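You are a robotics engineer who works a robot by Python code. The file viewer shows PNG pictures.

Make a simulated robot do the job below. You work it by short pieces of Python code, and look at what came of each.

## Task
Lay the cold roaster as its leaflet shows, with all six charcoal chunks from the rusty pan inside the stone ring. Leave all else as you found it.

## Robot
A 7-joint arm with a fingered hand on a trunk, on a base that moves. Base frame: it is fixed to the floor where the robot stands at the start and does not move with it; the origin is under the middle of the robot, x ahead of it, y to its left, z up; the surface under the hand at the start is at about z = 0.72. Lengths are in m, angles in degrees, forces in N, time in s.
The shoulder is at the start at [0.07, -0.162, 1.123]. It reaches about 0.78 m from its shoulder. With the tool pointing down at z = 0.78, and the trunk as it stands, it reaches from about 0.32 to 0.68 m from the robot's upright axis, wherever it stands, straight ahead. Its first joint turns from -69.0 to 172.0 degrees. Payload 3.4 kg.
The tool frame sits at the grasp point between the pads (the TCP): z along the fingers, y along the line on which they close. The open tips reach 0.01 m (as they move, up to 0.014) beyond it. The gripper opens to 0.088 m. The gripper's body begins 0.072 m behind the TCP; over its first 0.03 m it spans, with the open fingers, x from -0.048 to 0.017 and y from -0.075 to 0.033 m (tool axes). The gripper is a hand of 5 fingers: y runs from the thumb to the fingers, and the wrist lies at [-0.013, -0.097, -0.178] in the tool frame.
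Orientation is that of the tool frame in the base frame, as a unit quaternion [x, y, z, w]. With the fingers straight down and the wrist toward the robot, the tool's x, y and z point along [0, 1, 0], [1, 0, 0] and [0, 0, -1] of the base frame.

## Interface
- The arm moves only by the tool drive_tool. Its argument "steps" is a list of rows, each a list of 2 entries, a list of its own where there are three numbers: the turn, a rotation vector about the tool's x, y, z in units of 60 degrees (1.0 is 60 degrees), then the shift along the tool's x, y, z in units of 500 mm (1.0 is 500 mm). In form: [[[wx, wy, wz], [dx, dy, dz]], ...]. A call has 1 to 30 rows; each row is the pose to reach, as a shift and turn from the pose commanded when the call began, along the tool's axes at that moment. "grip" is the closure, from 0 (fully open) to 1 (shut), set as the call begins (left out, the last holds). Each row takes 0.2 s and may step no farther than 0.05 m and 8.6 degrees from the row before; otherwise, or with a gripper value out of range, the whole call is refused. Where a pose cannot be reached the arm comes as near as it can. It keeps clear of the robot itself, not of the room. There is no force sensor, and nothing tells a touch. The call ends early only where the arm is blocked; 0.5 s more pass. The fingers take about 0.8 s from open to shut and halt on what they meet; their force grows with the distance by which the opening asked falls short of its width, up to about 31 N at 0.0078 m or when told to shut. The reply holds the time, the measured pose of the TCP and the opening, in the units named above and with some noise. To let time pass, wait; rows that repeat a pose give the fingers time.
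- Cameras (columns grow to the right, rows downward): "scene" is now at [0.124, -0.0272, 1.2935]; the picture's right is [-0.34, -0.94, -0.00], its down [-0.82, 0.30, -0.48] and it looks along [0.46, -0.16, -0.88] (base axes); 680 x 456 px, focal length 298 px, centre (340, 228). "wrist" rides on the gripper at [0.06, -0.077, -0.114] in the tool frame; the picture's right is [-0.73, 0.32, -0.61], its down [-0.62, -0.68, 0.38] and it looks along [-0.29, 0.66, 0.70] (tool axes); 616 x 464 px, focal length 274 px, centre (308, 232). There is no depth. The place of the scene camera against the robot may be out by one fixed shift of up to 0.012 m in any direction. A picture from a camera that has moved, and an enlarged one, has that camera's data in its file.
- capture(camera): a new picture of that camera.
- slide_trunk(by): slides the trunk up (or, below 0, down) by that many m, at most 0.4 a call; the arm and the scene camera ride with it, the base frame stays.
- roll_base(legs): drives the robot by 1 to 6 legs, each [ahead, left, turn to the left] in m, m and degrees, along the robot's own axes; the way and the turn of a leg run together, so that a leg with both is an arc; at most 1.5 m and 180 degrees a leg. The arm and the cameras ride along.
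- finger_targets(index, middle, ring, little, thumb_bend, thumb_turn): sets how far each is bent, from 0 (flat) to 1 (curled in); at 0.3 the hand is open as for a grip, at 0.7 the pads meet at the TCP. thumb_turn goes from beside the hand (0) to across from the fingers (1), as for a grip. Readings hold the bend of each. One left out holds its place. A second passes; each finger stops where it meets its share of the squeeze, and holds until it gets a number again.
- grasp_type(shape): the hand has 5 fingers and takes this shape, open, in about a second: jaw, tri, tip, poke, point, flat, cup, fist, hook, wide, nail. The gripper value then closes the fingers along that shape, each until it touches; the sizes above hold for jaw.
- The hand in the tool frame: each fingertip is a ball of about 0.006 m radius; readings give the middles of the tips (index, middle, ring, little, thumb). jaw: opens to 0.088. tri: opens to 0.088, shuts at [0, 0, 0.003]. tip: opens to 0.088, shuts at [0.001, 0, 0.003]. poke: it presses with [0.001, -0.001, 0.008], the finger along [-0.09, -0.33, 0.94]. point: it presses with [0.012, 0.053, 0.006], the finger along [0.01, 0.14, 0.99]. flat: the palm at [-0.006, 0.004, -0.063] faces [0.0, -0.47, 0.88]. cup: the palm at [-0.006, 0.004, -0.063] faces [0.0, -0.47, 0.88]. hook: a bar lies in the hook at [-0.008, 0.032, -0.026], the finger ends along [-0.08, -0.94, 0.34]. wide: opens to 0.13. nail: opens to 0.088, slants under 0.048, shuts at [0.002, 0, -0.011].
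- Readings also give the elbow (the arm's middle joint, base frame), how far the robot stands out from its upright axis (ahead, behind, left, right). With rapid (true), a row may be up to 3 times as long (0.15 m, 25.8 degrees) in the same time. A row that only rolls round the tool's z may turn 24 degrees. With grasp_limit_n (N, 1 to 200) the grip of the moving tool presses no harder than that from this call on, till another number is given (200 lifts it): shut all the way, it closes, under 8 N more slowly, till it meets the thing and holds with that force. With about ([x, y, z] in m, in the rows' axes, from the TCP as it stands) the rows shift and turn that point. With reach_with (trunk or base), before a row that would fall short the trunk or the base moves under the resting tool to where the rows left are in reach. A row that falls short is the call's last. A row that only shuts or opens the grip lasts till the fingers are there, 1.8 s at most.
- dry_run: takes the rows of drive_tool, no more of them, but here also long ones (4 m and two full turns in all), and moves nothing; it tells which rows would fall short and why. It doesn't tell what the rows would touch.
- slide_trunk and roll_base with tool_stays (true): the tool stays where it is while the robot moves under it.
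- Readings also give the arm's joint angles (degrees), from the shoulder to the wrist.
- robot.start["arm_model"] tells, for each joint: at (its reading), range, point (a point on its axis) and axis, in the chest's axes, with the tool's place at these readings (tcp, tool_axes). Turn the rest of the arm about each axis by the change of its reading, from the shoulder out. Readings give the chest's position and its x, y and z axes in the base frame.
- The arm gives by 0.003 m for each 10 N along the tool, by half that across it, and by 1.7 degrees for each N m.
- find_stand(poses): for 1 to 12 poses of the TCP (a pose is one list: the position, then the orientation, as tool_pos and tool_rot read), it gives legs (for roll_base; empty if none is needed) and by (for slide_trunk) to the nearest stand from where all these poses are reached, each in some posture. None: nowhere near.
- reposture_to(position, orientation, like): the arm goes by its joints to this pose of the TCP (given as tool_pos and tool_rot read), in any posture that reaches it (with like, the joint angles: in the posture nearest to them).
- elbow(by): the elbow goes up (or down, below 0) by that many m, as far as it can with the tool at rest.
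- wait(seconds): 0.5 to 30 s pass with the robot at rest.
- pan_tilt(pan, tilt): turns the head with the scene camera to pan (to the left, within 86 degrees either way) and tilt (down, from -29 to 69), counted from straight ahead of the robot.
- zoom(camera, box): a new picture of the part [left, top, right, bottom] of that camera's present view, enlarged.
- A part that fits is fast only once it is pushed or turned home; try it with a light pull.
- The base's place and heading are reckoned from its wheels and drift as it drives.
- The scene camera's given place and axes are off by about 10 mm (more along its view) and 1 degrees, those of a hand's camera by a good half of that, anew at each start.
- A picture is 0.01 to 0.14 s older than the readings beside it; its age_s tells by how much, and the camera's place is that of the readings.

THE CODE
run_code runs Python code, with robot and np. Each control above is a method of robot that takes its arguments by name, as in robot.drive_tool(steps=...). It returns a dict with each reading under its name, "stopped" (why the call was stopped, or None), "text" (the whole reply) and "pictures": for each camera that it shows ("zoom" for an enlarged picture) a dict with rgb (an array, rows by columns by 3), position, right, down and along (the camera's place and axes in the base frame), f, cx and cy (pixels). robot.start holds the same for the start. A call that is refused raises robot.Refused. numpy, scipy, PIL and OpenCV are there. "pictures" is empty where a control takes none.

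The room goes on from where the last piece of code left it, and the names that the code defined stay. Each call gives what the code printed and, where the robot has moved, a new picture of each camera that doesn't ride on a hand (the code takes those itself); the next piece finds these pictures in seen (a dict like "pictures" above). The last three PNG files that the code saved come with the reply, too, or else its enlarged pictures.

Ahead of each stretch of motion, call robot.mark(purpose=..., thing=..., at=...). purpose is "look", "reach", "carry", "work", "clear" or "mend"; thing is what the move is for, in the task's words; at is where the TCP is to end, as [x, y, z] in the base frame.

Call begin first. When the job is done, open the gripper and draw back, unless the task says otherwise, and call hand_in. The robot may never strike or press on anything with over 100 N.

Request:
begin()

```text
The code runs in /workdir/runs/start0.
time: 0.0
tool_pos: [0.2422, 0.126, 1.1343]
tool_rot: [0.707, 0.707, 0.0, 0.0]
grip_width: 0.0875
shape: jaw
bend: [0.3, 0.3, 0.3, 0.3, 0.3, 0.97]
fingertips: [[0.0049, 0.0488, 0.0024], [-0.0093, 0.0504, 0.0031], [-0.0226, 0.0508, 0.0004], [-0.0367, 0.0479, -0.0165], [-0.0001, -0.0506, 0.0009]]
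joint angles: [152.7, -1.3, -85.9, 118.6, 114.4, -80.8, 118.8]
elbow: [0.2076, -0.1254, 1.398]
trunk travel left (down, up): [-0.609, 0.331]
robot x, y, heading: [0.0007, -0.0025, -0.2]
stands out: [0.307, 0.261, 0.261, 0.261]
chest position: [-0.0001, -0.0005, 1.1233]
chest axes: [[1.0, 0.0, 0.0], [0.0, 1.0, 0.0005], [0.0, -0.0005, 1.0]]
head pan, tilt: [-19.7, 61.0]
at 0 s; pictures: scene
```

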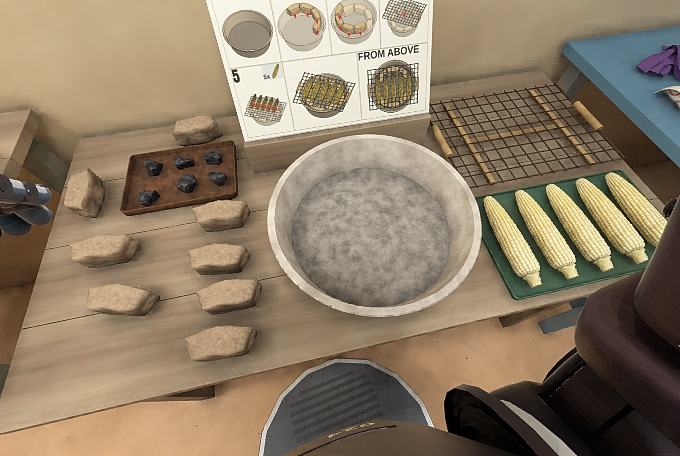

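```python
print(robot.start.keys())
print(robot.start['arm_model'])
p=robot.start['pictures']['scene']
print({k:v for k,v in p.items() if k!='rgb'})
z=robot.zoom(camera='scene',box=[200,0,440,160])
print(z['text'])
```

```text
dict_keys(['stopped', 'text', 'time', 'tool_pos', 'tool_rot', 'grip_width', 'shape', 'bend', 'fingertips', 'joint angles', 'elbow', 'trunk travel left (down, up)', 'robot x, y, heading', 'stands out', 'chest position', 'chest axes', 'head pan, tilt', 'pictures', 'arm_model'])
{'at': [152.73, -1.32, -85.93, 118.56, 114.37, -80.79, 118.84], 'range': [[-66.0, 170.0], [-23.0, 147.0], [-147.0, 147.0], [2.0, 144.0], [-164.0, 164.0], [-81.0, 81.0], [-172.0, 172.0]], 'point': [[0.0699, -0.0946, 0.0001], [0.0699, -0.1611, 0.0001], [0.1124, -0.1589, 0.0824], [0.2093, -0.1254, 0.275], [0.1961, -0.039, 0.2627], [0.1458, 0.1145, 0.1891], [0.1789, 0.1145, 0.1452]], 'axis': [[0.0, -1.0, 0.0005], [0.8889, -0.0002, -0.4581], [0.458, 0.0235, 0.8886], [-0.8859, -0.0707, 0.4585], [-0.2836, 0.8646, -0.4147], [0.6999, 0.4823, 0.5269], [0.6017, -0.0005, -0.7987]], 'slides': [False, False, False, False, False, False, False], 'tcp': [0.2426, 0.127, 0.0113], 'tool_axes': [[0.0004, 1.0, -0.0003], [1.0, -0.0004, -0.0002], [-0.0002, -0.0003, -1.0]]}
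{'position': array([ 0.124 , -0.0272,  1.2935]), 'right': array([-3.371e-01, -9.415e-01, -5.000e-04]), 'down': array([-0.8237,  0.2952, -0.4841]), 'along': array([ 0.4559, -0.1628, -0.875 ]), 'f': 297.5, 'cx': 340.0, 'cy': 228.0, 'age_s': 0.017}
2.83 times; it has an f, cx and cy of its own
at 0 s; pictures: 002_zoom.png
```

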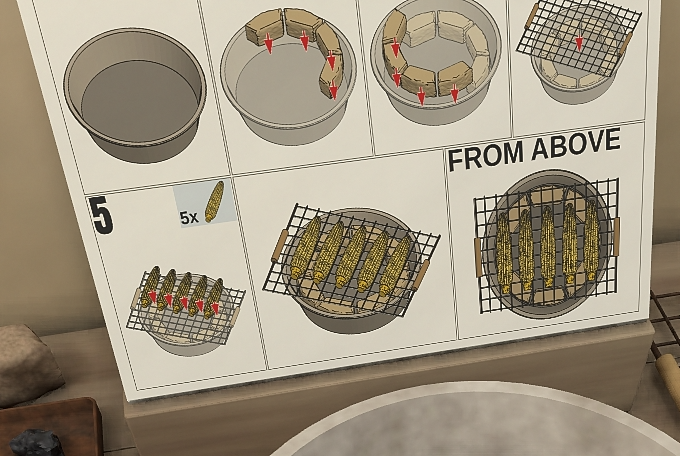

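```python
from PIL import Image
import pickle
S0=robot.start['pictures']['scene']
def save(p,name,scale=1):
    im=Image.fromarray(p['rgb'] if isinstance(p,dict) else p)
    if scale!=1: im=im.resize((int(im.width*scale),int(im.height*scale)),Image.LANCZOS)
    im.save(name)
Z0={}
for n,b in dict(stonesA=[50,100,280,254],stonesB=[50,220,280,374],basin=[230,120,520,330],grate=[410,70,650,230],corn=[460,150,680,310]).items():
    Z0[n]=robot.zoom(camera='scene',box=b)['pictures']['zoom']
robot.mark(purpose='look',thing='leaflet',at=[0.2422,0.126,1.1343])
r=robot.pan_tilt(pan=-19.7,tilt=36)
print(r['text'])
S1=r['pictures']['scene']
save(Z0['stonesA'],'a.png');save(Z0['stonesB'],'b.png');save(Z0['basin'],'c.png')
```

```text
time: 1.2
tool_pos: [0.2422, 0.126, 1.1343]
tool_rot: [0.707, 0.707, 0.0, 0.0]
grip_width: 0.0875
shape: jaw
bend: [0.3, 0.3, 0.3, 0.3, 0.3, 0.97]
fingertips: [[0.0049, 0.0488, 0.0024], [-0.0093, 0.0504, 0.0031], [-0.0226, 0.0508, 0.0004], [-0.0367, 0.0479, -0.0165], [-0.0001, -0.0506, 0.0009]]
joint angles: [152.7, -1.3, -85.9, 118.6, 114.4, -80.8, 118.8]
elbow: [0.2076, -0.1254, 1.398]
trunk travel left (down, up): [-0.609, 0.331]
robot x, y, heading: [0.0007, -0.0025, -0.2]
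stands out: [0.307, 0.261, 0.261, 0.261]
chest position: [-0.0001, -0.0005, 1.1233]
chest axes: [[1.0, 0.0, 0.0], [0.0, 1.0, 0.0005], [0.0, -0.0005, 1.0]]
head pan, tilt: [-19.7, 42.7]
cut short: leg 1
Traceback (most recent call last):
  File "code2", line 14, in <module>
    S1=r['pictures']['scene']
       ~~~~~~~~~~~~~^^^^^^^^^
KeyError: 'scene'
at 1 s; pictures: scene, 005_zoom.png, 006_zoom.png, 007_zoom.png
```

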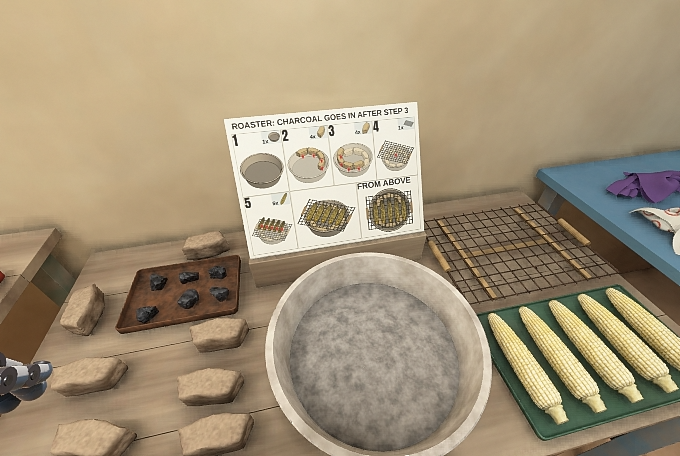

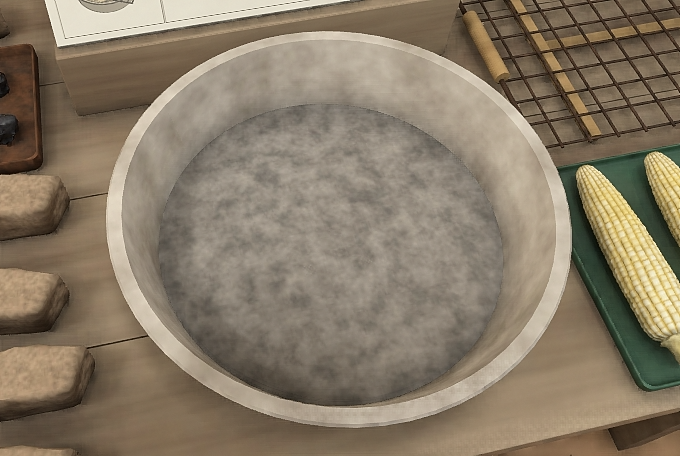

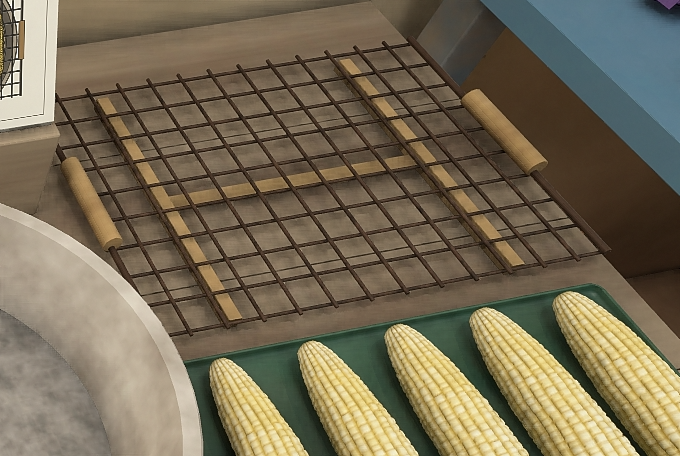

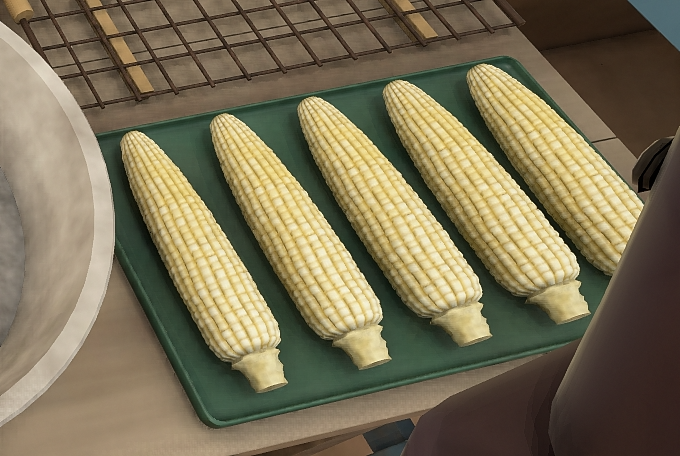

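```python
print(r['stopped'], r.keys())
S1=seen['scene']
print({k:v for k,v in S1.items() if k!='rgb'})
a=robot.zoom(camera='scene',box=[215,95,435,265])['pictures']['zoom']
b=robot.zoom(camera='scene',box=[275,115,385,190])['pictures']['zoom']
c=robot.zoom(camera='scene',box=[330,168,440,243])['pictures']['zoom']
save(a,'a.png',1.5);save(b,'b.png',1.5);save(c,'c.png',1.5)
```

```text
None dict_keys(['stopped', 'text', 'time', 'tool_pos', 'tool_rot', 'grip_width', 'shape', 'bend', 'fingertips', 'joint angles', 'elbow', 'trunk travel left (down, up)', 'robot x, y, heading', 'stands out', 'chest position', 'chest axes', 'head pan, tilt', 'cut short', 'pictures'])
{'position': array([ 0.1471, -0.0355,  1.3228]), 'right': array([-3.371e-01, -9.415e-01, -5.000e-04]), 'down': array([-0.638 ,  0.2288, -0.7352]), 'along': array([ 0.6923, -0.2476, -0.6778]), 'f': 297.5, 'cx': 340.0, 'cy': 228.0, 'age_s': 0.028}
at 1 s; pictures: a.png, b.png, c.png
```

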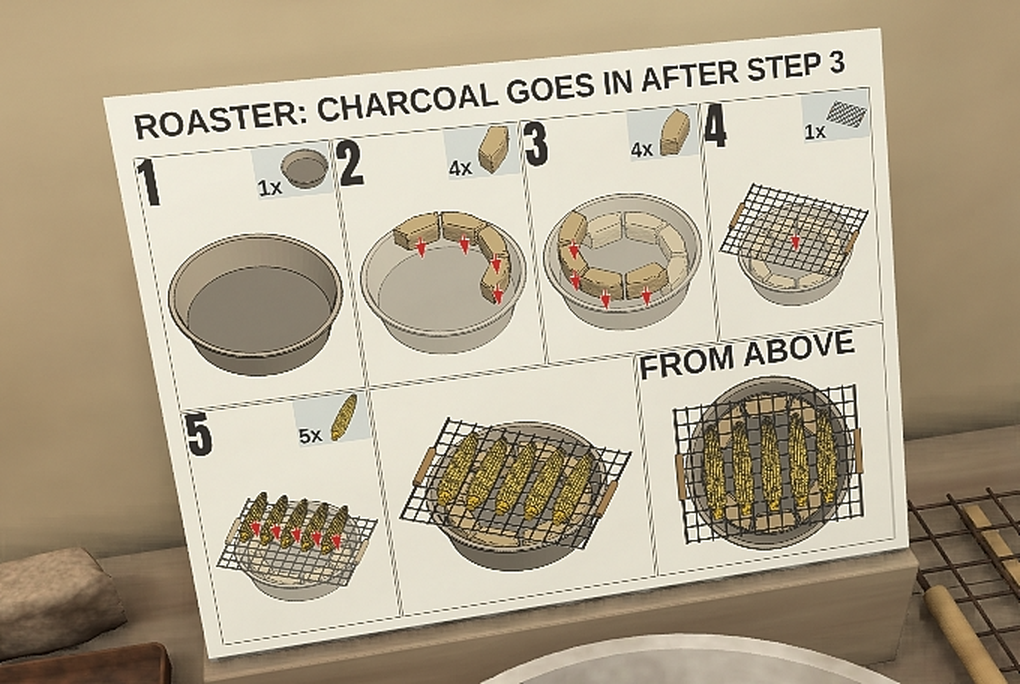

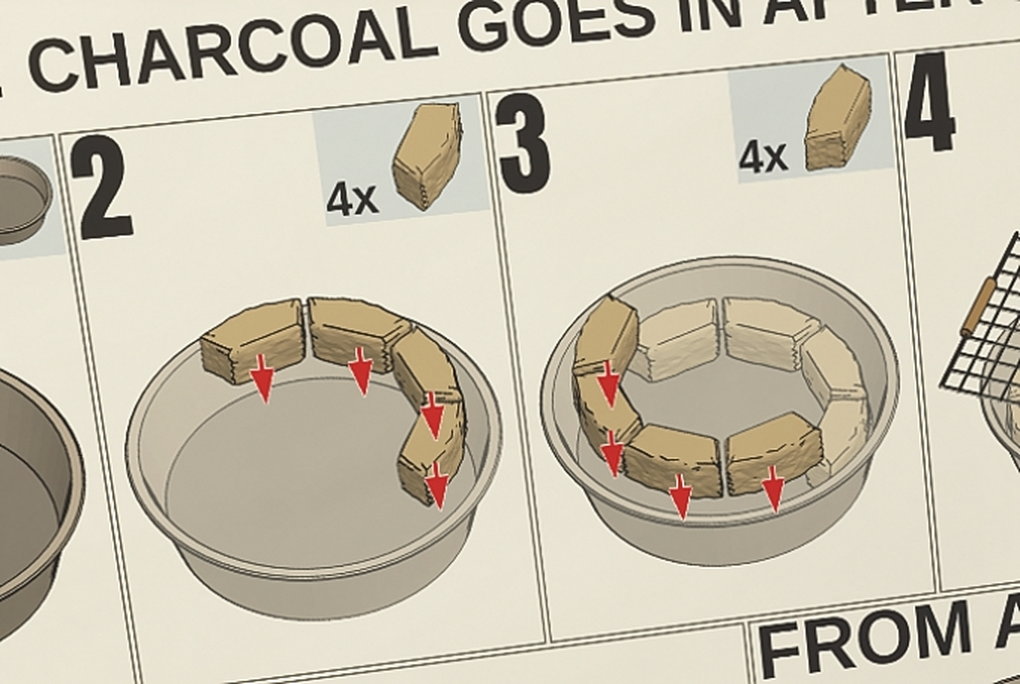

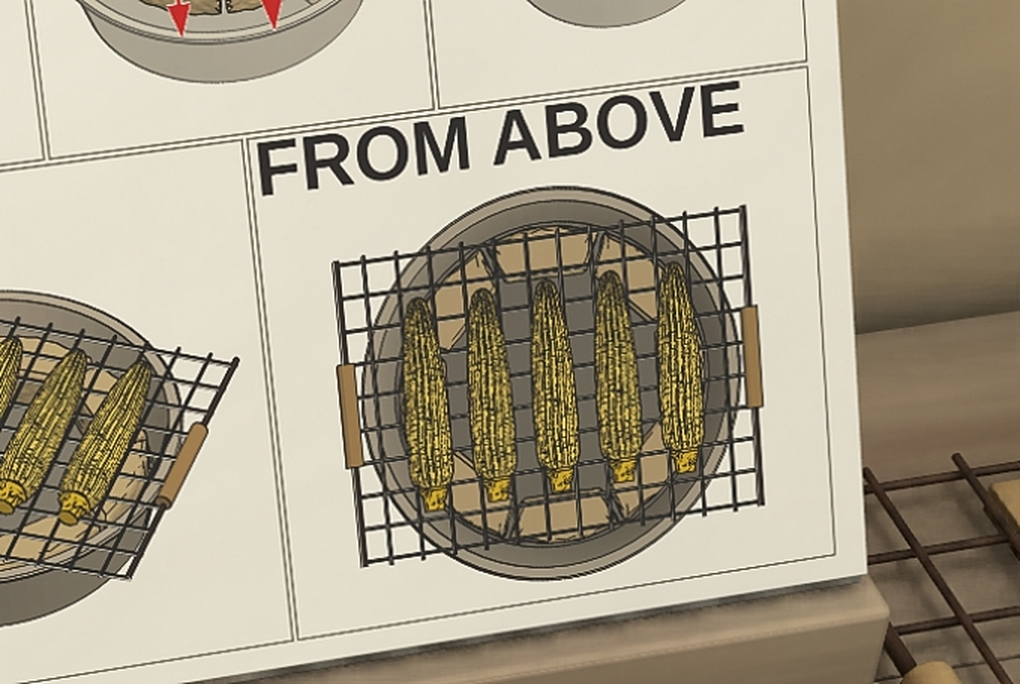

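```python
save(Z0['stonesA'],'a.png',1.5);save(Z0['stonesB'],'b.png',1.5)
c=robot.zoom(camera='scene',box=[40,220,270,374])['pictures']['zoom']
Z1={'stonesA':c}
save(c,'c.png',1.5)
```

```text
at 1 s; pictures: a.png, b.png, c.png
```

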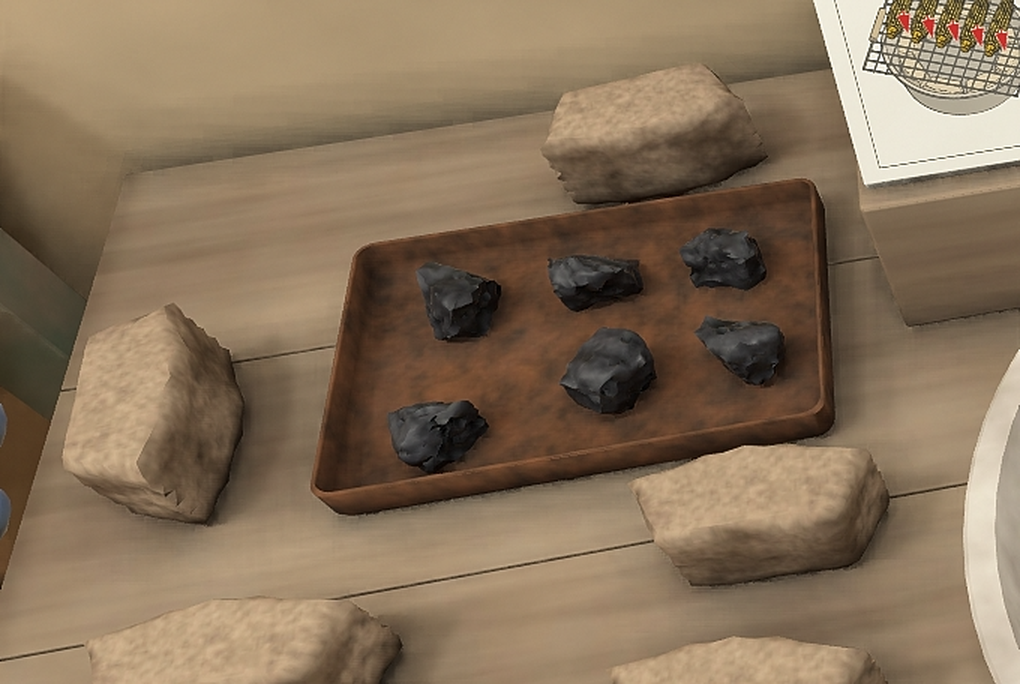

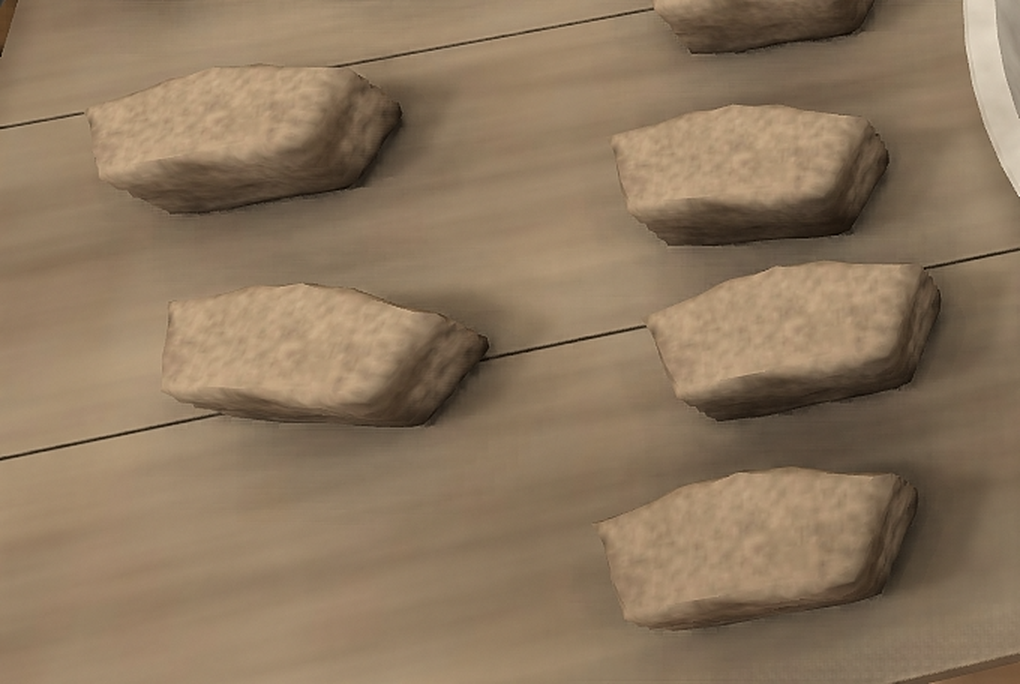

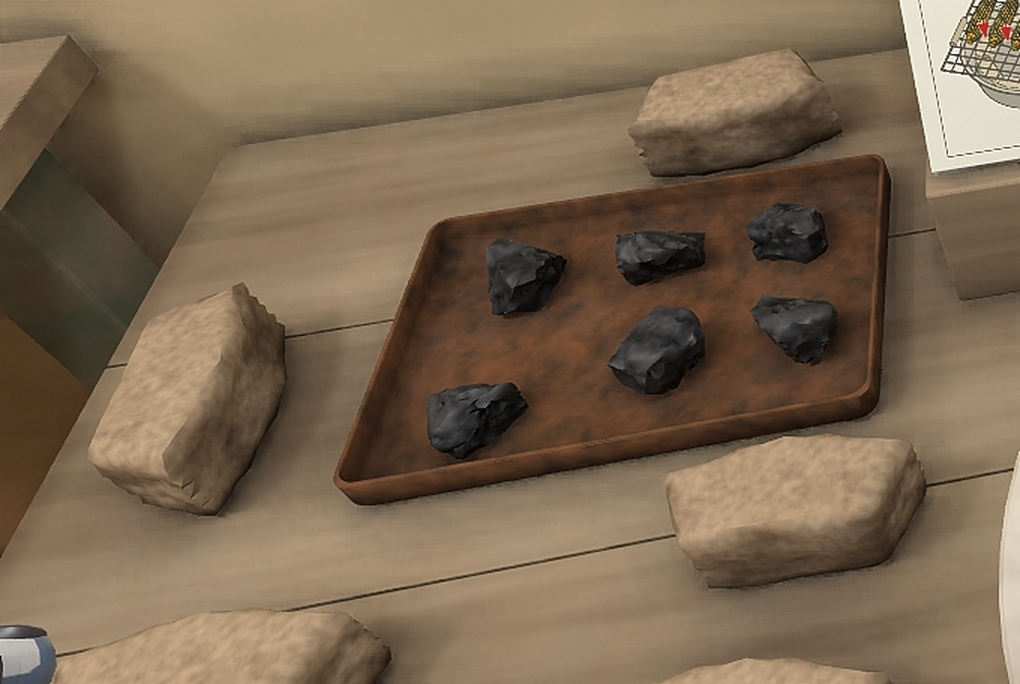

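```python
import cv2
from scipy.spatial.transform import Rotation as Rot, Slerp
from PIL import ImageDraw
def proj(p,P):
    P=np.asarray(P,float); d=P-p['position']
    z=d@p['along']
    return np.stack([p['cx']+p['f']*(d@p['right'])/z, p['cy']+p['f']*(d@p['down'])/z],-1)
def ray(p,u,v):
    d=p['along']+(u-p['cx'])/p['f']*p['right']+(v-p['cy'])/p['f']*p['down']
    return d/np.linalg.norm(d)
def hit(p,u,v,z):
    d=ray(p,u,v); return p['position']+d*(z-p['position'][2])/d[2]
def tri(obs):
    A=np.zeros((3,3));b=np.zeros(3)
    for p,u,v in obs:
        d=ray(p,u,v);M=np.eye(3)-np.outer(d,d);A+=M;b+=M@p['position']
    X=np.linalg.solve(A,b)
    return X,[np.round(proj(p,X)-[u,v],1) for p,u,v in obs]
def ortho(p,z,xr,yr,res=0.001,grid=0.05,name=None,marks=None):
    xs=np.arange(xr[1],xr[0],-res); ys=np.arange(yr[1],yr[0],-res)
    X,Y=np.meshgrid(xs,ys,indexing='ij')
    uv=proj(p,np.stack([X,Y,np.full_like(X,z)],-1)).astype(np.float32)
    im=cv2.remap(p['rgb'],uv[...,0]-0.5,uv[...,1]-0.5,cv2.INTER_CUBIC)
    im=Image.fromarray(im); d=ImageDraw.Draw(im,'RGBA')
    if grid:
        for x in np.arange(np.ceil(xr[0]/grid)*grid,xr[1],grid):
            r_=(xr[1]-x)/res; d.line([(0,r_),(im.width,r_)],fill=(0,255,255,70)); d.text((2,r_),'%.2f'%x,fill=(255,255,0,255))
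        for y in np.arange(np.ceil(yr[0]/grid)*grid,yr[1],grid):
            c_=(yr[1]-y)/res; d.line([(c_,0),(c_,im.height)],fill=(0,255,255,70)); d.text((c_+2,2),'%.2f'%y,fill=(255,255,0,255))
    if marks:
        for poly in marks:
            pts=[((yr[1]-q[1])/res,(xr[1]-q[0])/res) for q in poly]
            if len(pts)==1: d.ellipse([pts[0][0]-2,pts[0][1]-2,pts[0][0]+2,pts[0][1]+2],fill=(255,0,0,255))
            else: d.line(pts,fill=(255,0,0,200))
    if name: im.save(name)
    return im
ortho(S0,0.72,(0.1,0.85),(-0.75,0.5),0.001,name='a.png')
ortho(S1,0.72,(0.1,0.85),(-0.75,0.5),0.001,name='b.png')
print({k:v for k,v in Z0['stonesA'].items() if k!='rgb'})
```

```text
{'position': array([ 0.124 , -0.0272,  1.2935]), 'right': array([-3.371e-01, -9.415e-01, -5.000e-04]), 'down': array([-0.8237,  0.2952, -0.4841]), 'along': array([ 0.4559, -0.1628, -0.875 ]), 'f': 879.6, 'cx': 857.4, 'cy': 378.8, 'age_s': 0.017}
at 1 s; pictures: a.png, b.png
```

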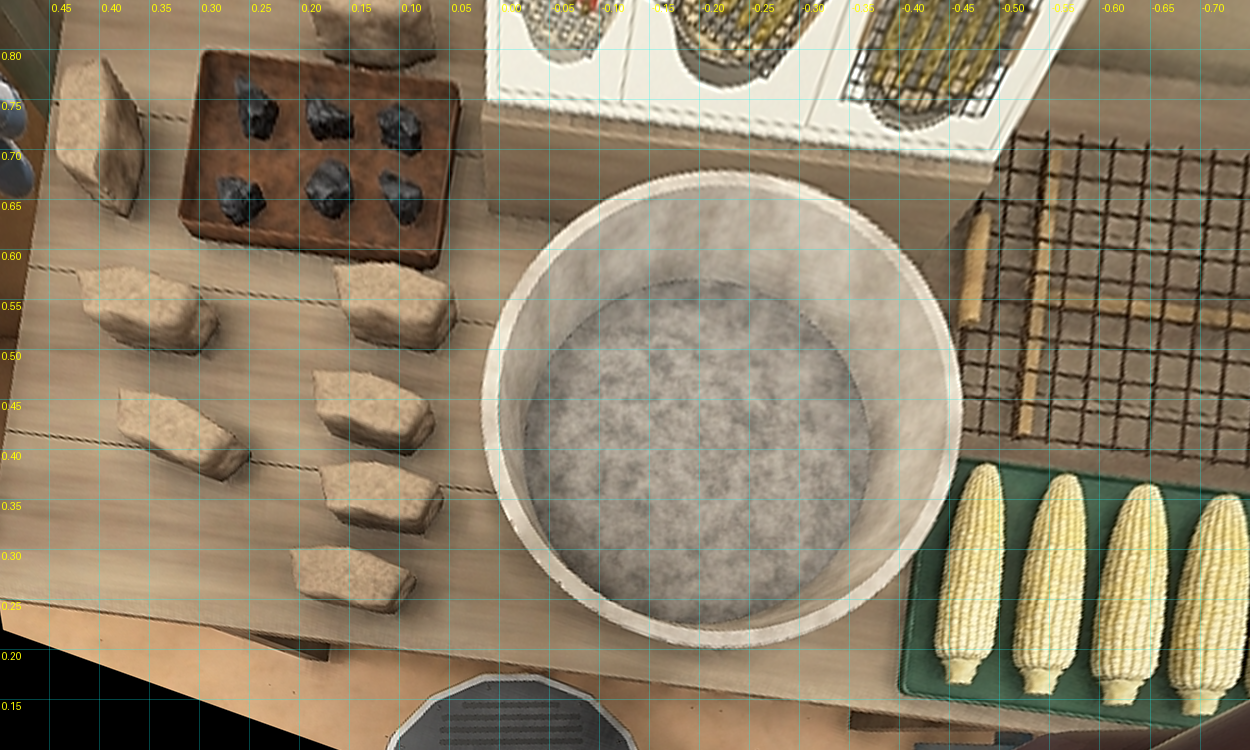

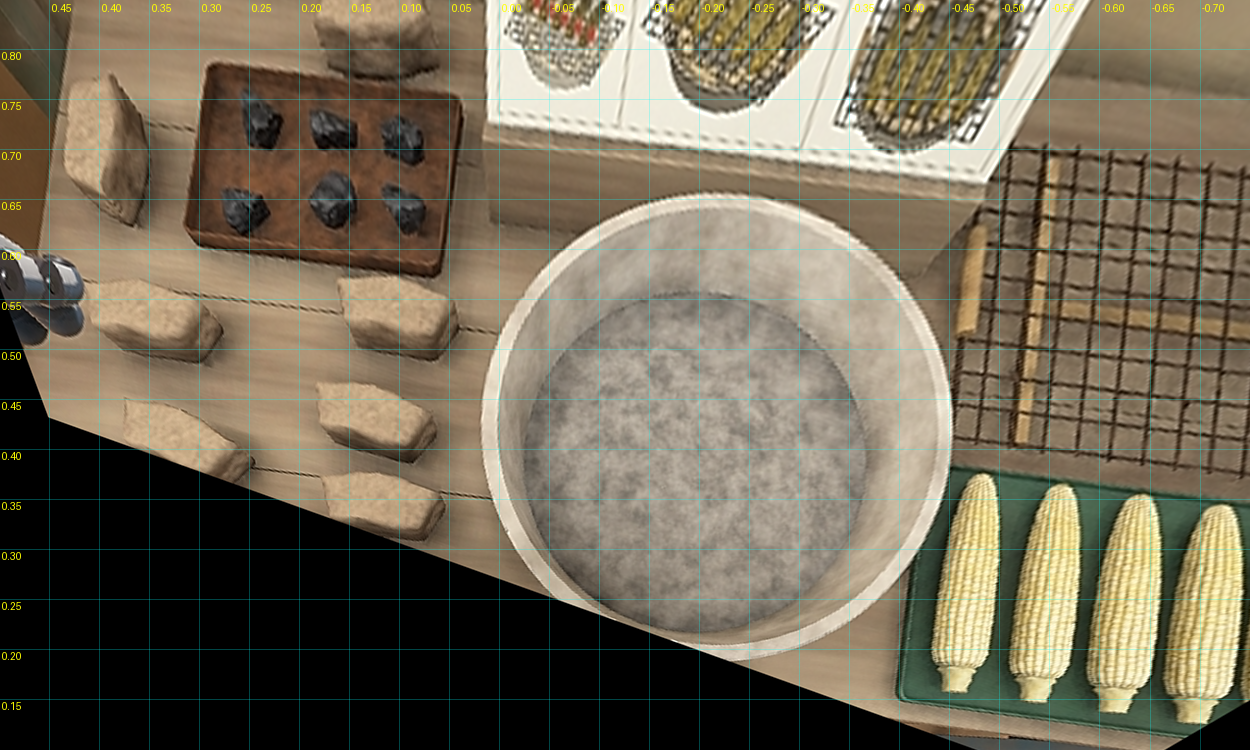

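```python
w=robot.capture(camera='wrist')
W0=w['pictures']['wrist']
print(w['text']); print({k:v for k,v in W0.items() if k!='rgb'})
save(W0,'a.png',2)
s=robot.capture(camera='scene'); print(s['text'])
S1b=s['pictures']['scene']; print({k:v for k,v in S1b.items() if k!='rgb'})
ortho(W0,0.72,(0.1,0.95),(-0.75,0.5),0.001,name='b.png')
```

```text
taken
{'position': array([0.1653, 0.186 , 1.2491]), 'right': array([ 0.3217, -0.7268,  0.6069]), 'down': array([-0.6821, -0.6224, -0.3839]), 'along': array([ 0.6568, -0.2905, -0.6959]), 'f': 274.0, 'cx': 308.0, 'cy': 232.0, 'age_s': 0.048}
taken
{'position': array([ 0.1471, -0.0355,  1.3228]), 'right': array([-3.371e-01, -9.415e-01, -5.000e-04]), 'down': array([-0.638 ,  0.2288, -0.7352]), 'along': array([ 0.6923, -0.2476, -0.6778]), 'f': 297.5, 'cx': 340.0, 'cy': 228.0, 'age_s': 0.028}
at 1 s; pictures: a.png, b.png
```

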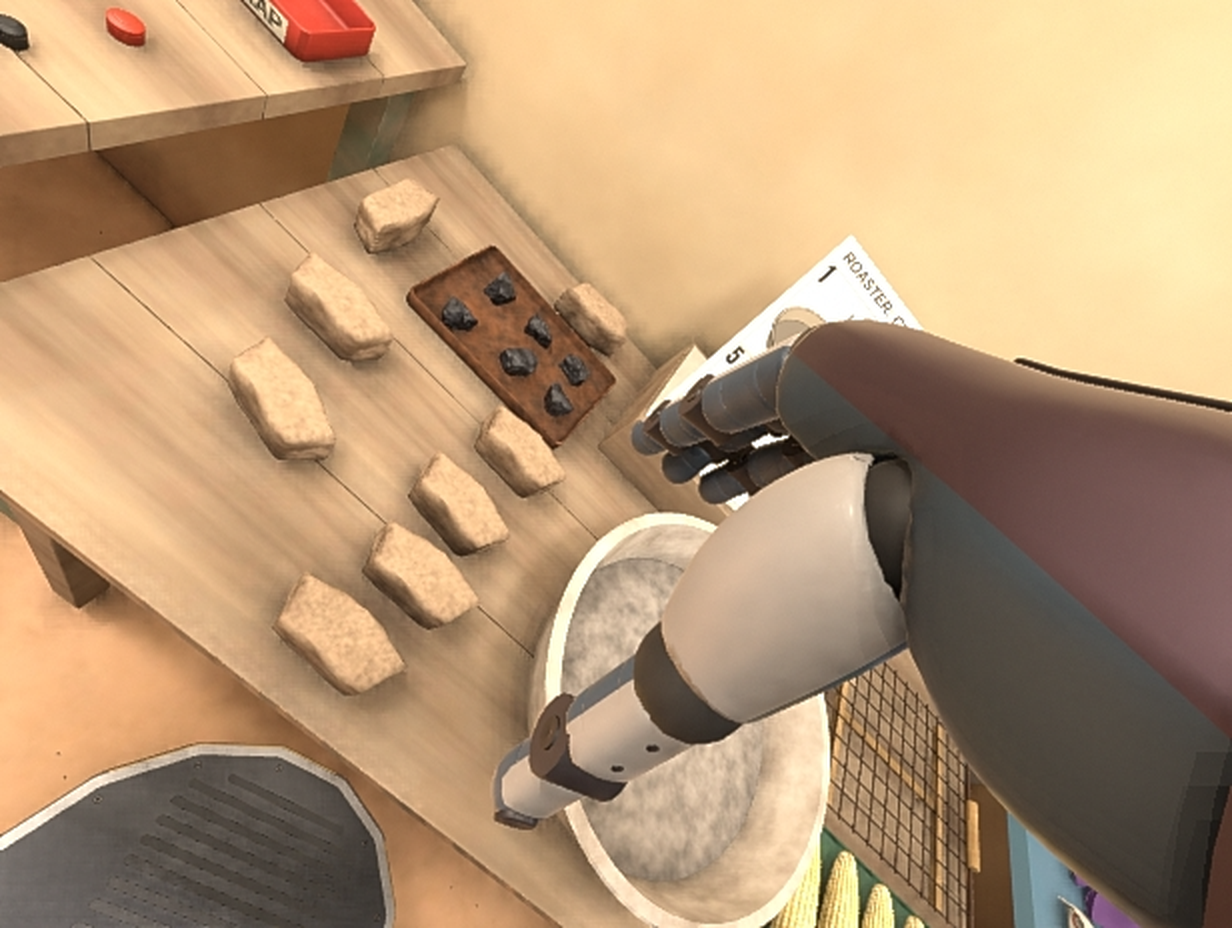

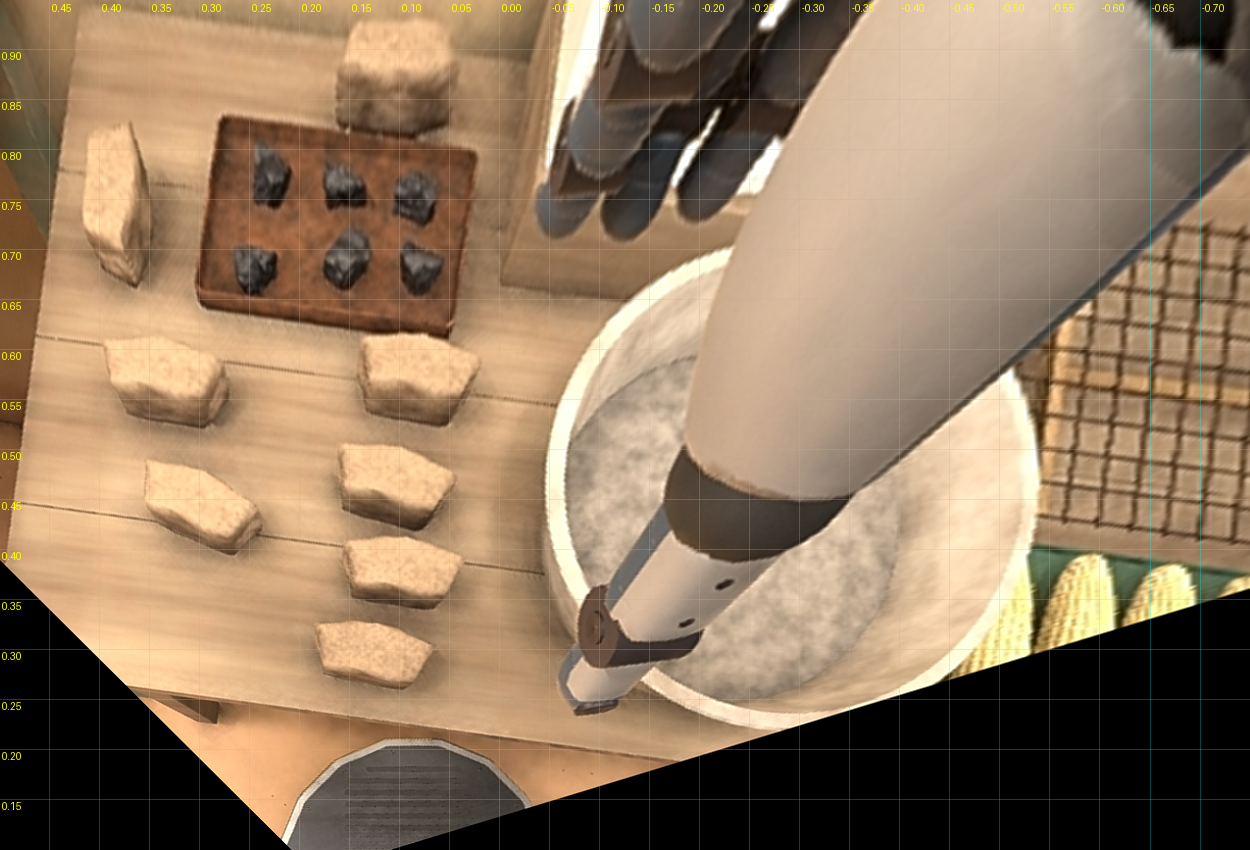

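```python
st=robot.start
def TR(r):
    return np.array(r['tool_pos']), Rot.from_quat(r['tool_rot'])
def overlay(p,pts,name,scale=1,rad=None,lines=None):
    im=Image.fromarray(p['rgb']).resize((int(p['rgb'].shape[1]*scale),int(p['rgb'].shape[0]*scale)),Image.LANCZOS); d=ImageDraw.Draw(im)
    for P in pts:
        u,v=proj(p,P)*scale
        rr=2 if rad is None else rad*p['f']*scale/((np.array(P)-p['position'])@p['along'])
        d.ellipse([u-rr,v-rr,u+rr,v+rr],outline=(0,255,0))
    for L in (lines or []):
        uv=proj(p,np.array(L))*scale
        d.line([tuple(q) for q in uv],fill=(0,255,0))
    im.save(name)
p0,R0=TR(st)
tips=p0+R0.apply(st['fingertips'])
zw=robot.zoom(camera='wrist',box=[220,180,460,430])['pictures']['zoom']
print(zw['rgb'].shape)
overlay(zw,tips,'a.png',2,rad=0.006)
zs=robot.zoom(camera='scene',box=[0,330,114,430])['pictures']['zoom']
overlay(zs,tips,'b.png',1.5,rad=0.006)
overlay(S0,tips,'c.png',2,rad=0.006)
```

```text
(464, 616, 3)
at 1 s; pictures: a.png, b.png, c.png
```

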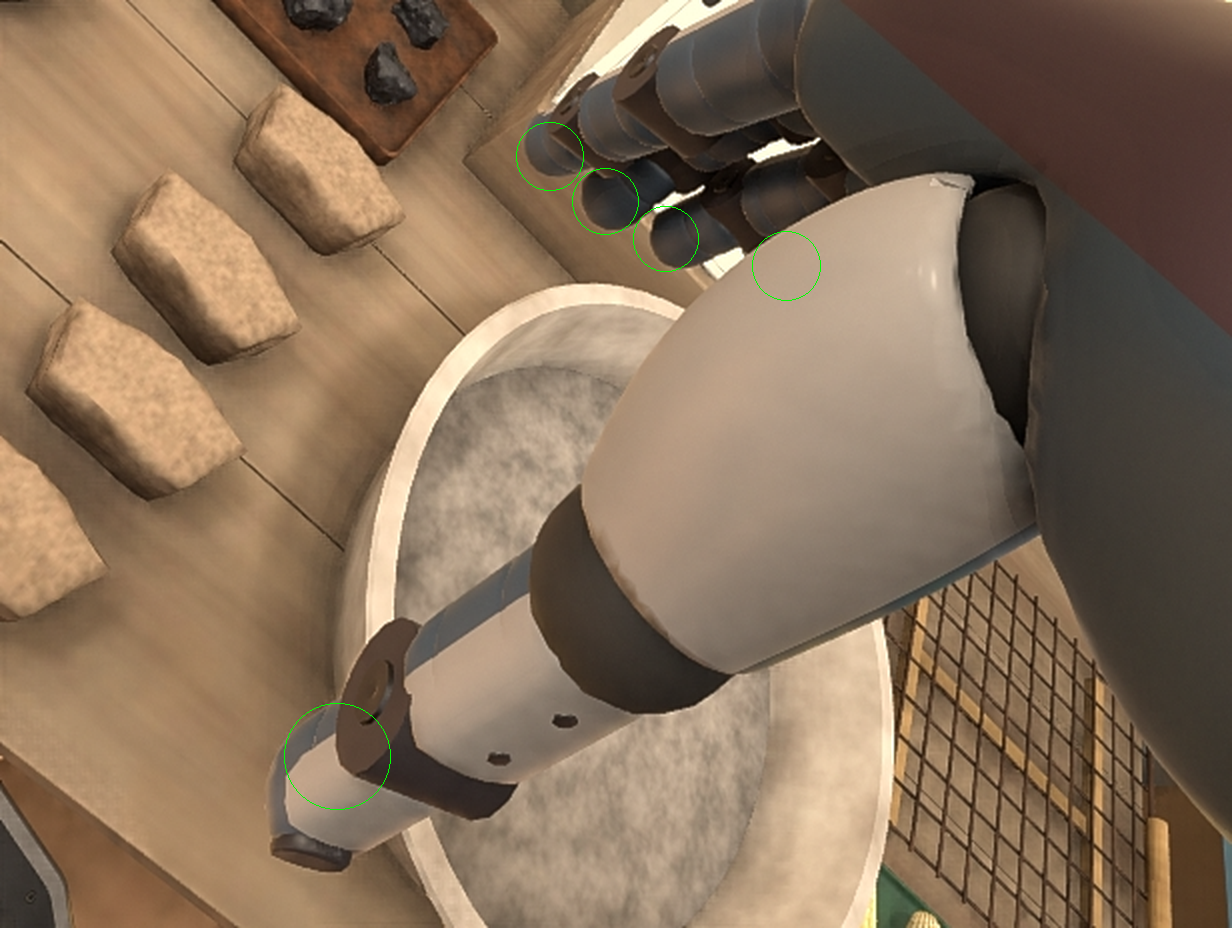

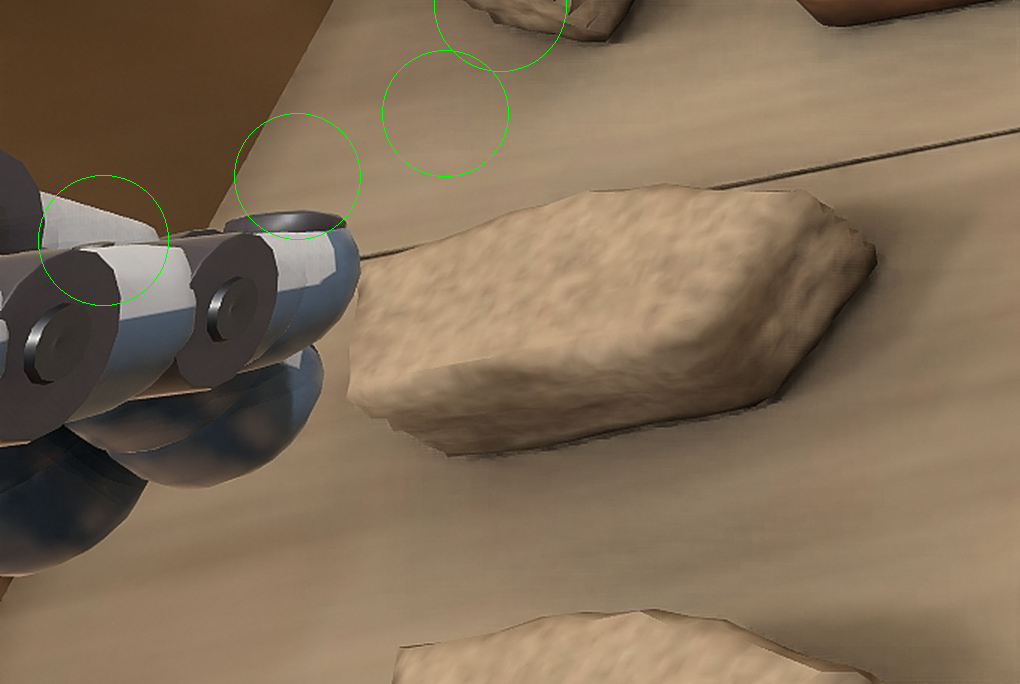

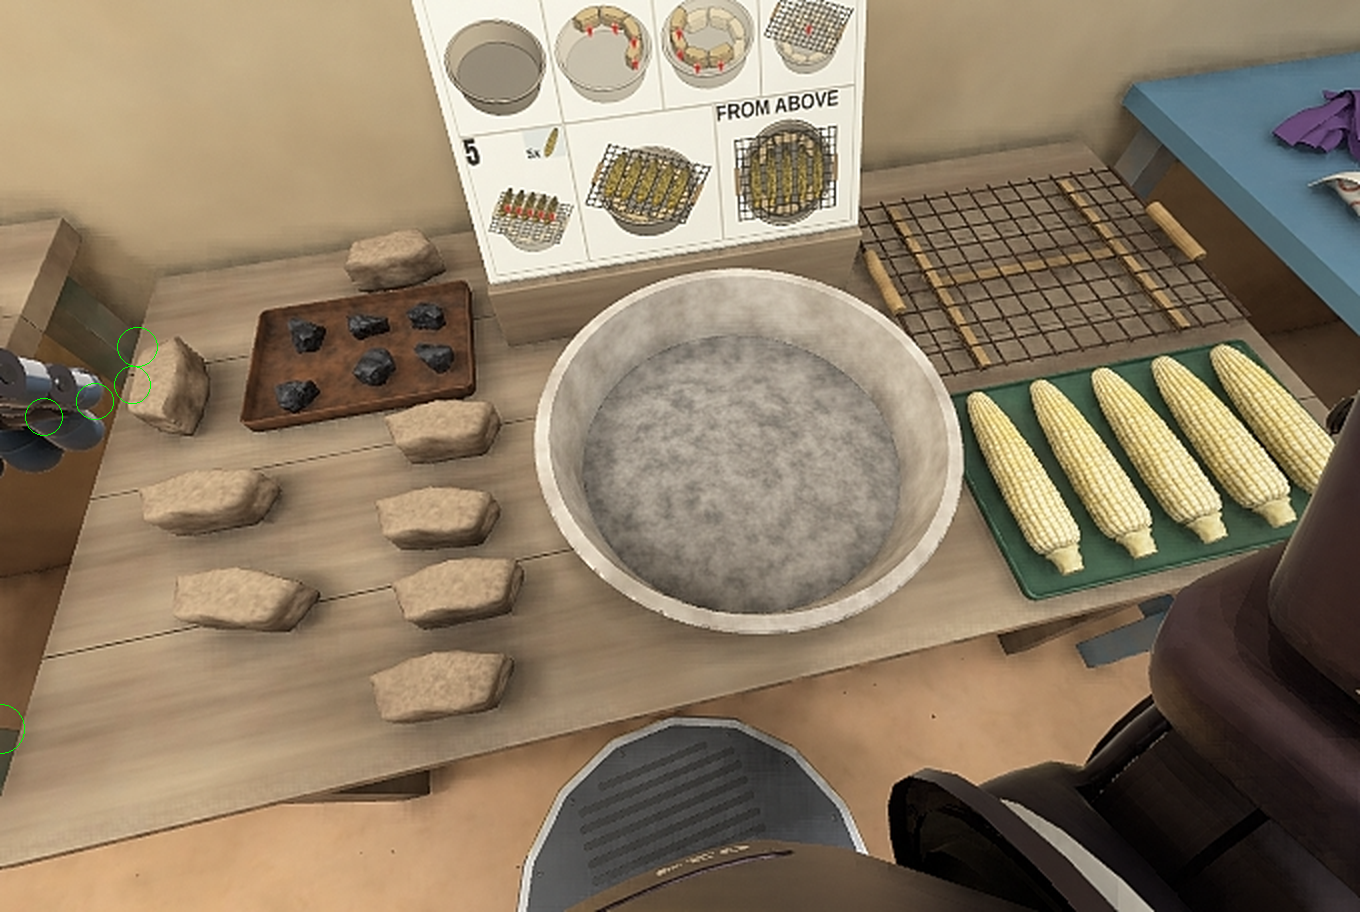

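```python
import time
from scipy.optimize import least_squares
def hires(cam,k=2):
    W,H,f,cx,cy=(680,456,297.5,340,228) if cam=='scene' else (616,464,274.,308,232)
    out=np.zeros((H*k,W*k,3),np.uint8); 
    for i in range(k):
        for j in range(k):
            b=[W*j/k,H*i/k,W*(j+1)/k,H*(i+1)/k]
            z=robot.zoom(camera=cam,box=b)['pictures']['zoom']
            s=f*k/z['f']
            # place by intrinsics
            M=np.array([[1/s,0,z['cx']-0.5+(j*W+0.5-cx*k)/s],[0,1/s,z['cy']-0.5+(i*H+0.5-cy*k)/s]])
            out[i*H:(i+1)*H,j*W:(j+1)*W]=cv2.warpAffine(z['rgb'],M,(W,H),flags=cv2.INTER_LINEAR|cv2.WARP_INVERSE_MAP,borderMode=cv2.BORDER_REPLICATE)
            if i==0 and j==0: first=z
    p={kk:np.array(first[kk],float) for kk in ['position','right','down','along']}
    p.update(rgb=out,f=f*k,cx=cx*k,cy=cy*k,cam=cam)
    return p
t=time.time()
HS1=hires('scene',2); HW0=hires('wrist',2); print(time.time()-t)
S0['cam']='scene'
for z in Z0.values(): z['cam']='scene'
def orth_raw(p,z,xr,yr,res):
    xs=np.arange(xr[1],xr[0],-res); ys=np.arange(yr[1],yr[0],-res)
    X,Y=np.meshgrid(xs,ys,indexing='ij')
    P=np.stack([X,Y,np.full_like(X,z)],-1)
    uv=proj(p,P).astype(np.float32)
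    ok=((P-p['position'])@p['along']>0.02)&(uv[...,0]>2)&(uv[...,1]>2)&(uv[...,0]<p['rgb'].shape[1]-2)&(uv[...,1]<p['rgb'].shape[0]-2)
    uv[~ok]=-10
    im=cv2.remap(p['rgb'],uv[...,0]-0.5,uv[...,1]-0.5,cv2.INTER_CUBIC)
    return im,uv,ok
ortho(HS1,0.72,(0.1,0.95),(-0.75,0.5),0.001,name='a.png')
ortho(HW0,0.72,(0.1,0.95),(-0.75,0.5),0.001,name='b.png')
```

```text
5.425151824951172
at 1 s; pictures: a.png, b.png
```

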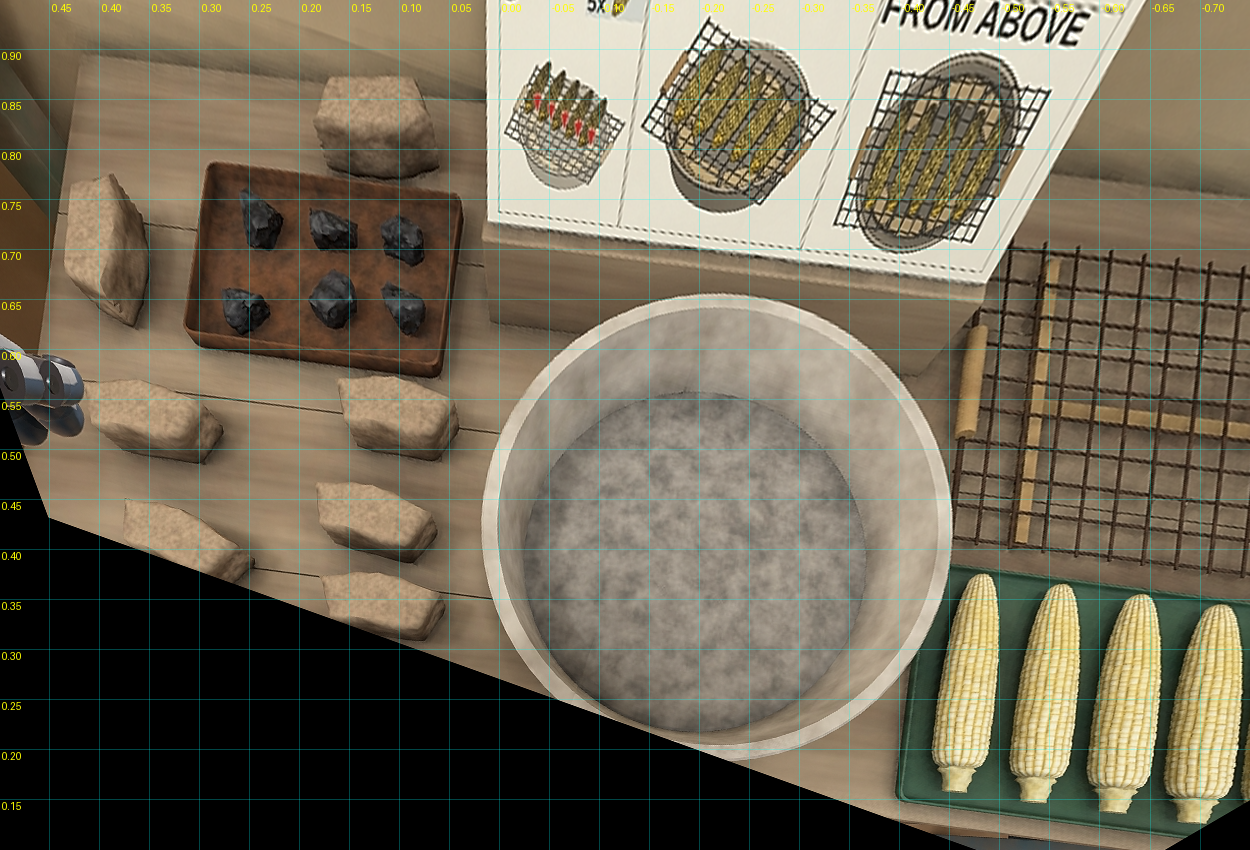

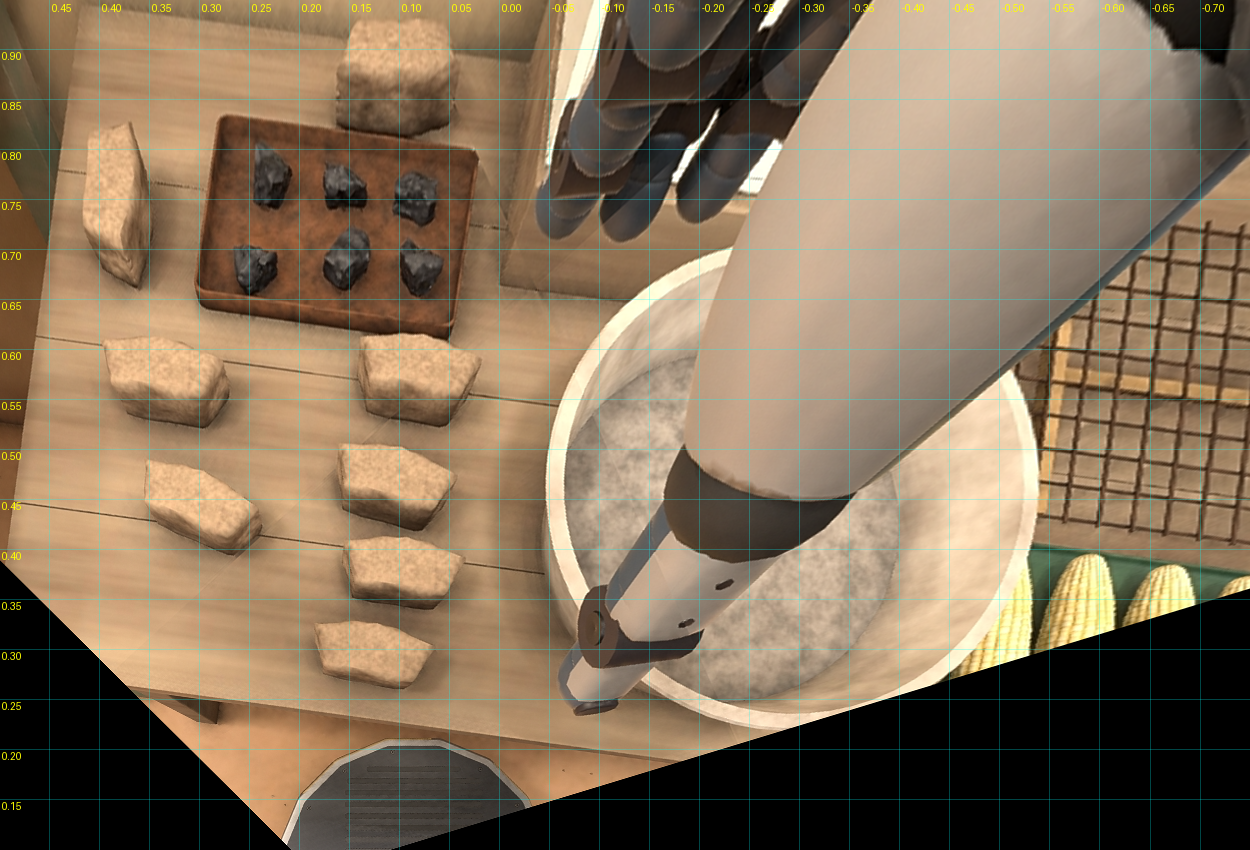

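```python
sift=cv2.SIFT_create(contrastThreshold=0.008,edgeThreshold=8)
clahe=cv2.createCLAHE(2.0,(12,12))
XR=(0.1,1.0);YR=(-1.0,0.55)
def feats(p,z=0.735,res=0.001,xr=XR,yr=YR,mask=None):
    im,uv,ok=orth_raw(p,z,xr,yr,res)
    g=cv2.cvtColor(im,cv2.COLOR_RGB2GRAY).astype(np.float32)
    g=np.log(g+10); g=g-cv2.GaussianBlur(g,(0,0),12); g=np.clip(128+g*300,0,255).astype(np.uint8)
    if mask is not None:
        ok&=cv2.remap(mask.astype(np.uint8),uv[...,0],uv[...,1],cv2.INTER_NEAREST)>0
    m=cv2.erode(ok.astype(np.uint8)*255,np.ones((15,15),np.uint8))
    kp=sift.detect(g,m)
    seen_=set();k2=[]
    for k in kp:
        key=(round(k.pt[0],1),round(k.pt[1],1))
        if key in seen_ or k.size>25: continue
        seen_.add(key);k.angle=0;k2.append(k)
    kp,des=sift.compute(g,k2)
    xy=np.array([[xr[1]-k.pt[1]*res,yr[1]-k.pt[0]*res] for k in kp])
    px=proj(p,np.c_[xy,np.full(len(xy),z)])
    return dict(xy=xy,px=px,des=des,g=g)
def match(fa,fb,maxd=0.08,ratio=0.75):
    A=fa['des'];B=fb['des']
    D=(A*A).sum(1)[:,None]+(B*B).sum(1)[None]-2*A@B.T
    G=np.linalg.norm(fa['xy'][:,None]-fb['xy'][None],axis=2)
    D=np.sqrt(np.maximum(D,0)); D[G>maxd]=1e5
    j=D.argmin(1); s=np.partition(D,1,axis=1)[:,:2]
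    ok=(s[:,0]<ratio*s[:,1])&(D.argmin(0)[j]==np.arange(len(A)))&(s[:,0]<330)
    return np.where(ok)[0],j[ok]
pics={'S1':HS1,'W0':HW0,'S0':S0}
for n,z in Z0.items(): pics['S0'+n]=z
F={n:feats(p) for n,p in pics.items()}
for n in F: print(n,len(F[n]['xy']))
im=Image.fromarray(F['W0']['g']).convert('RGB');d=ImageDraw.Draw(im)
for n in F:
    if n=='W0':continue
    i,j=match(F['W0'],F[n]);print(n,len(i))
    for a,b in zip(F['W0']['xy'][i],F[n]['xy'][j]):
        d.line([((YR[1]-q[1])*1000,(XR[1]-q[0])*1000) for q in (a,b)],fill=(255,0,0) if n=='S1' else (0,255,0))
im.save('a.png')
```

```text
S1 15574
W0 12479
S0 19946
S0stonesA 2326
S0stonesB 1044
S0basin 5005
S0grate 3075
S0corn 1946

Python died in this piece (out of memory, or a crash in a library). The names are as they were before it; the robot is as its last call left it.
at 1 s; pictures: none, as the robot has not moved
```

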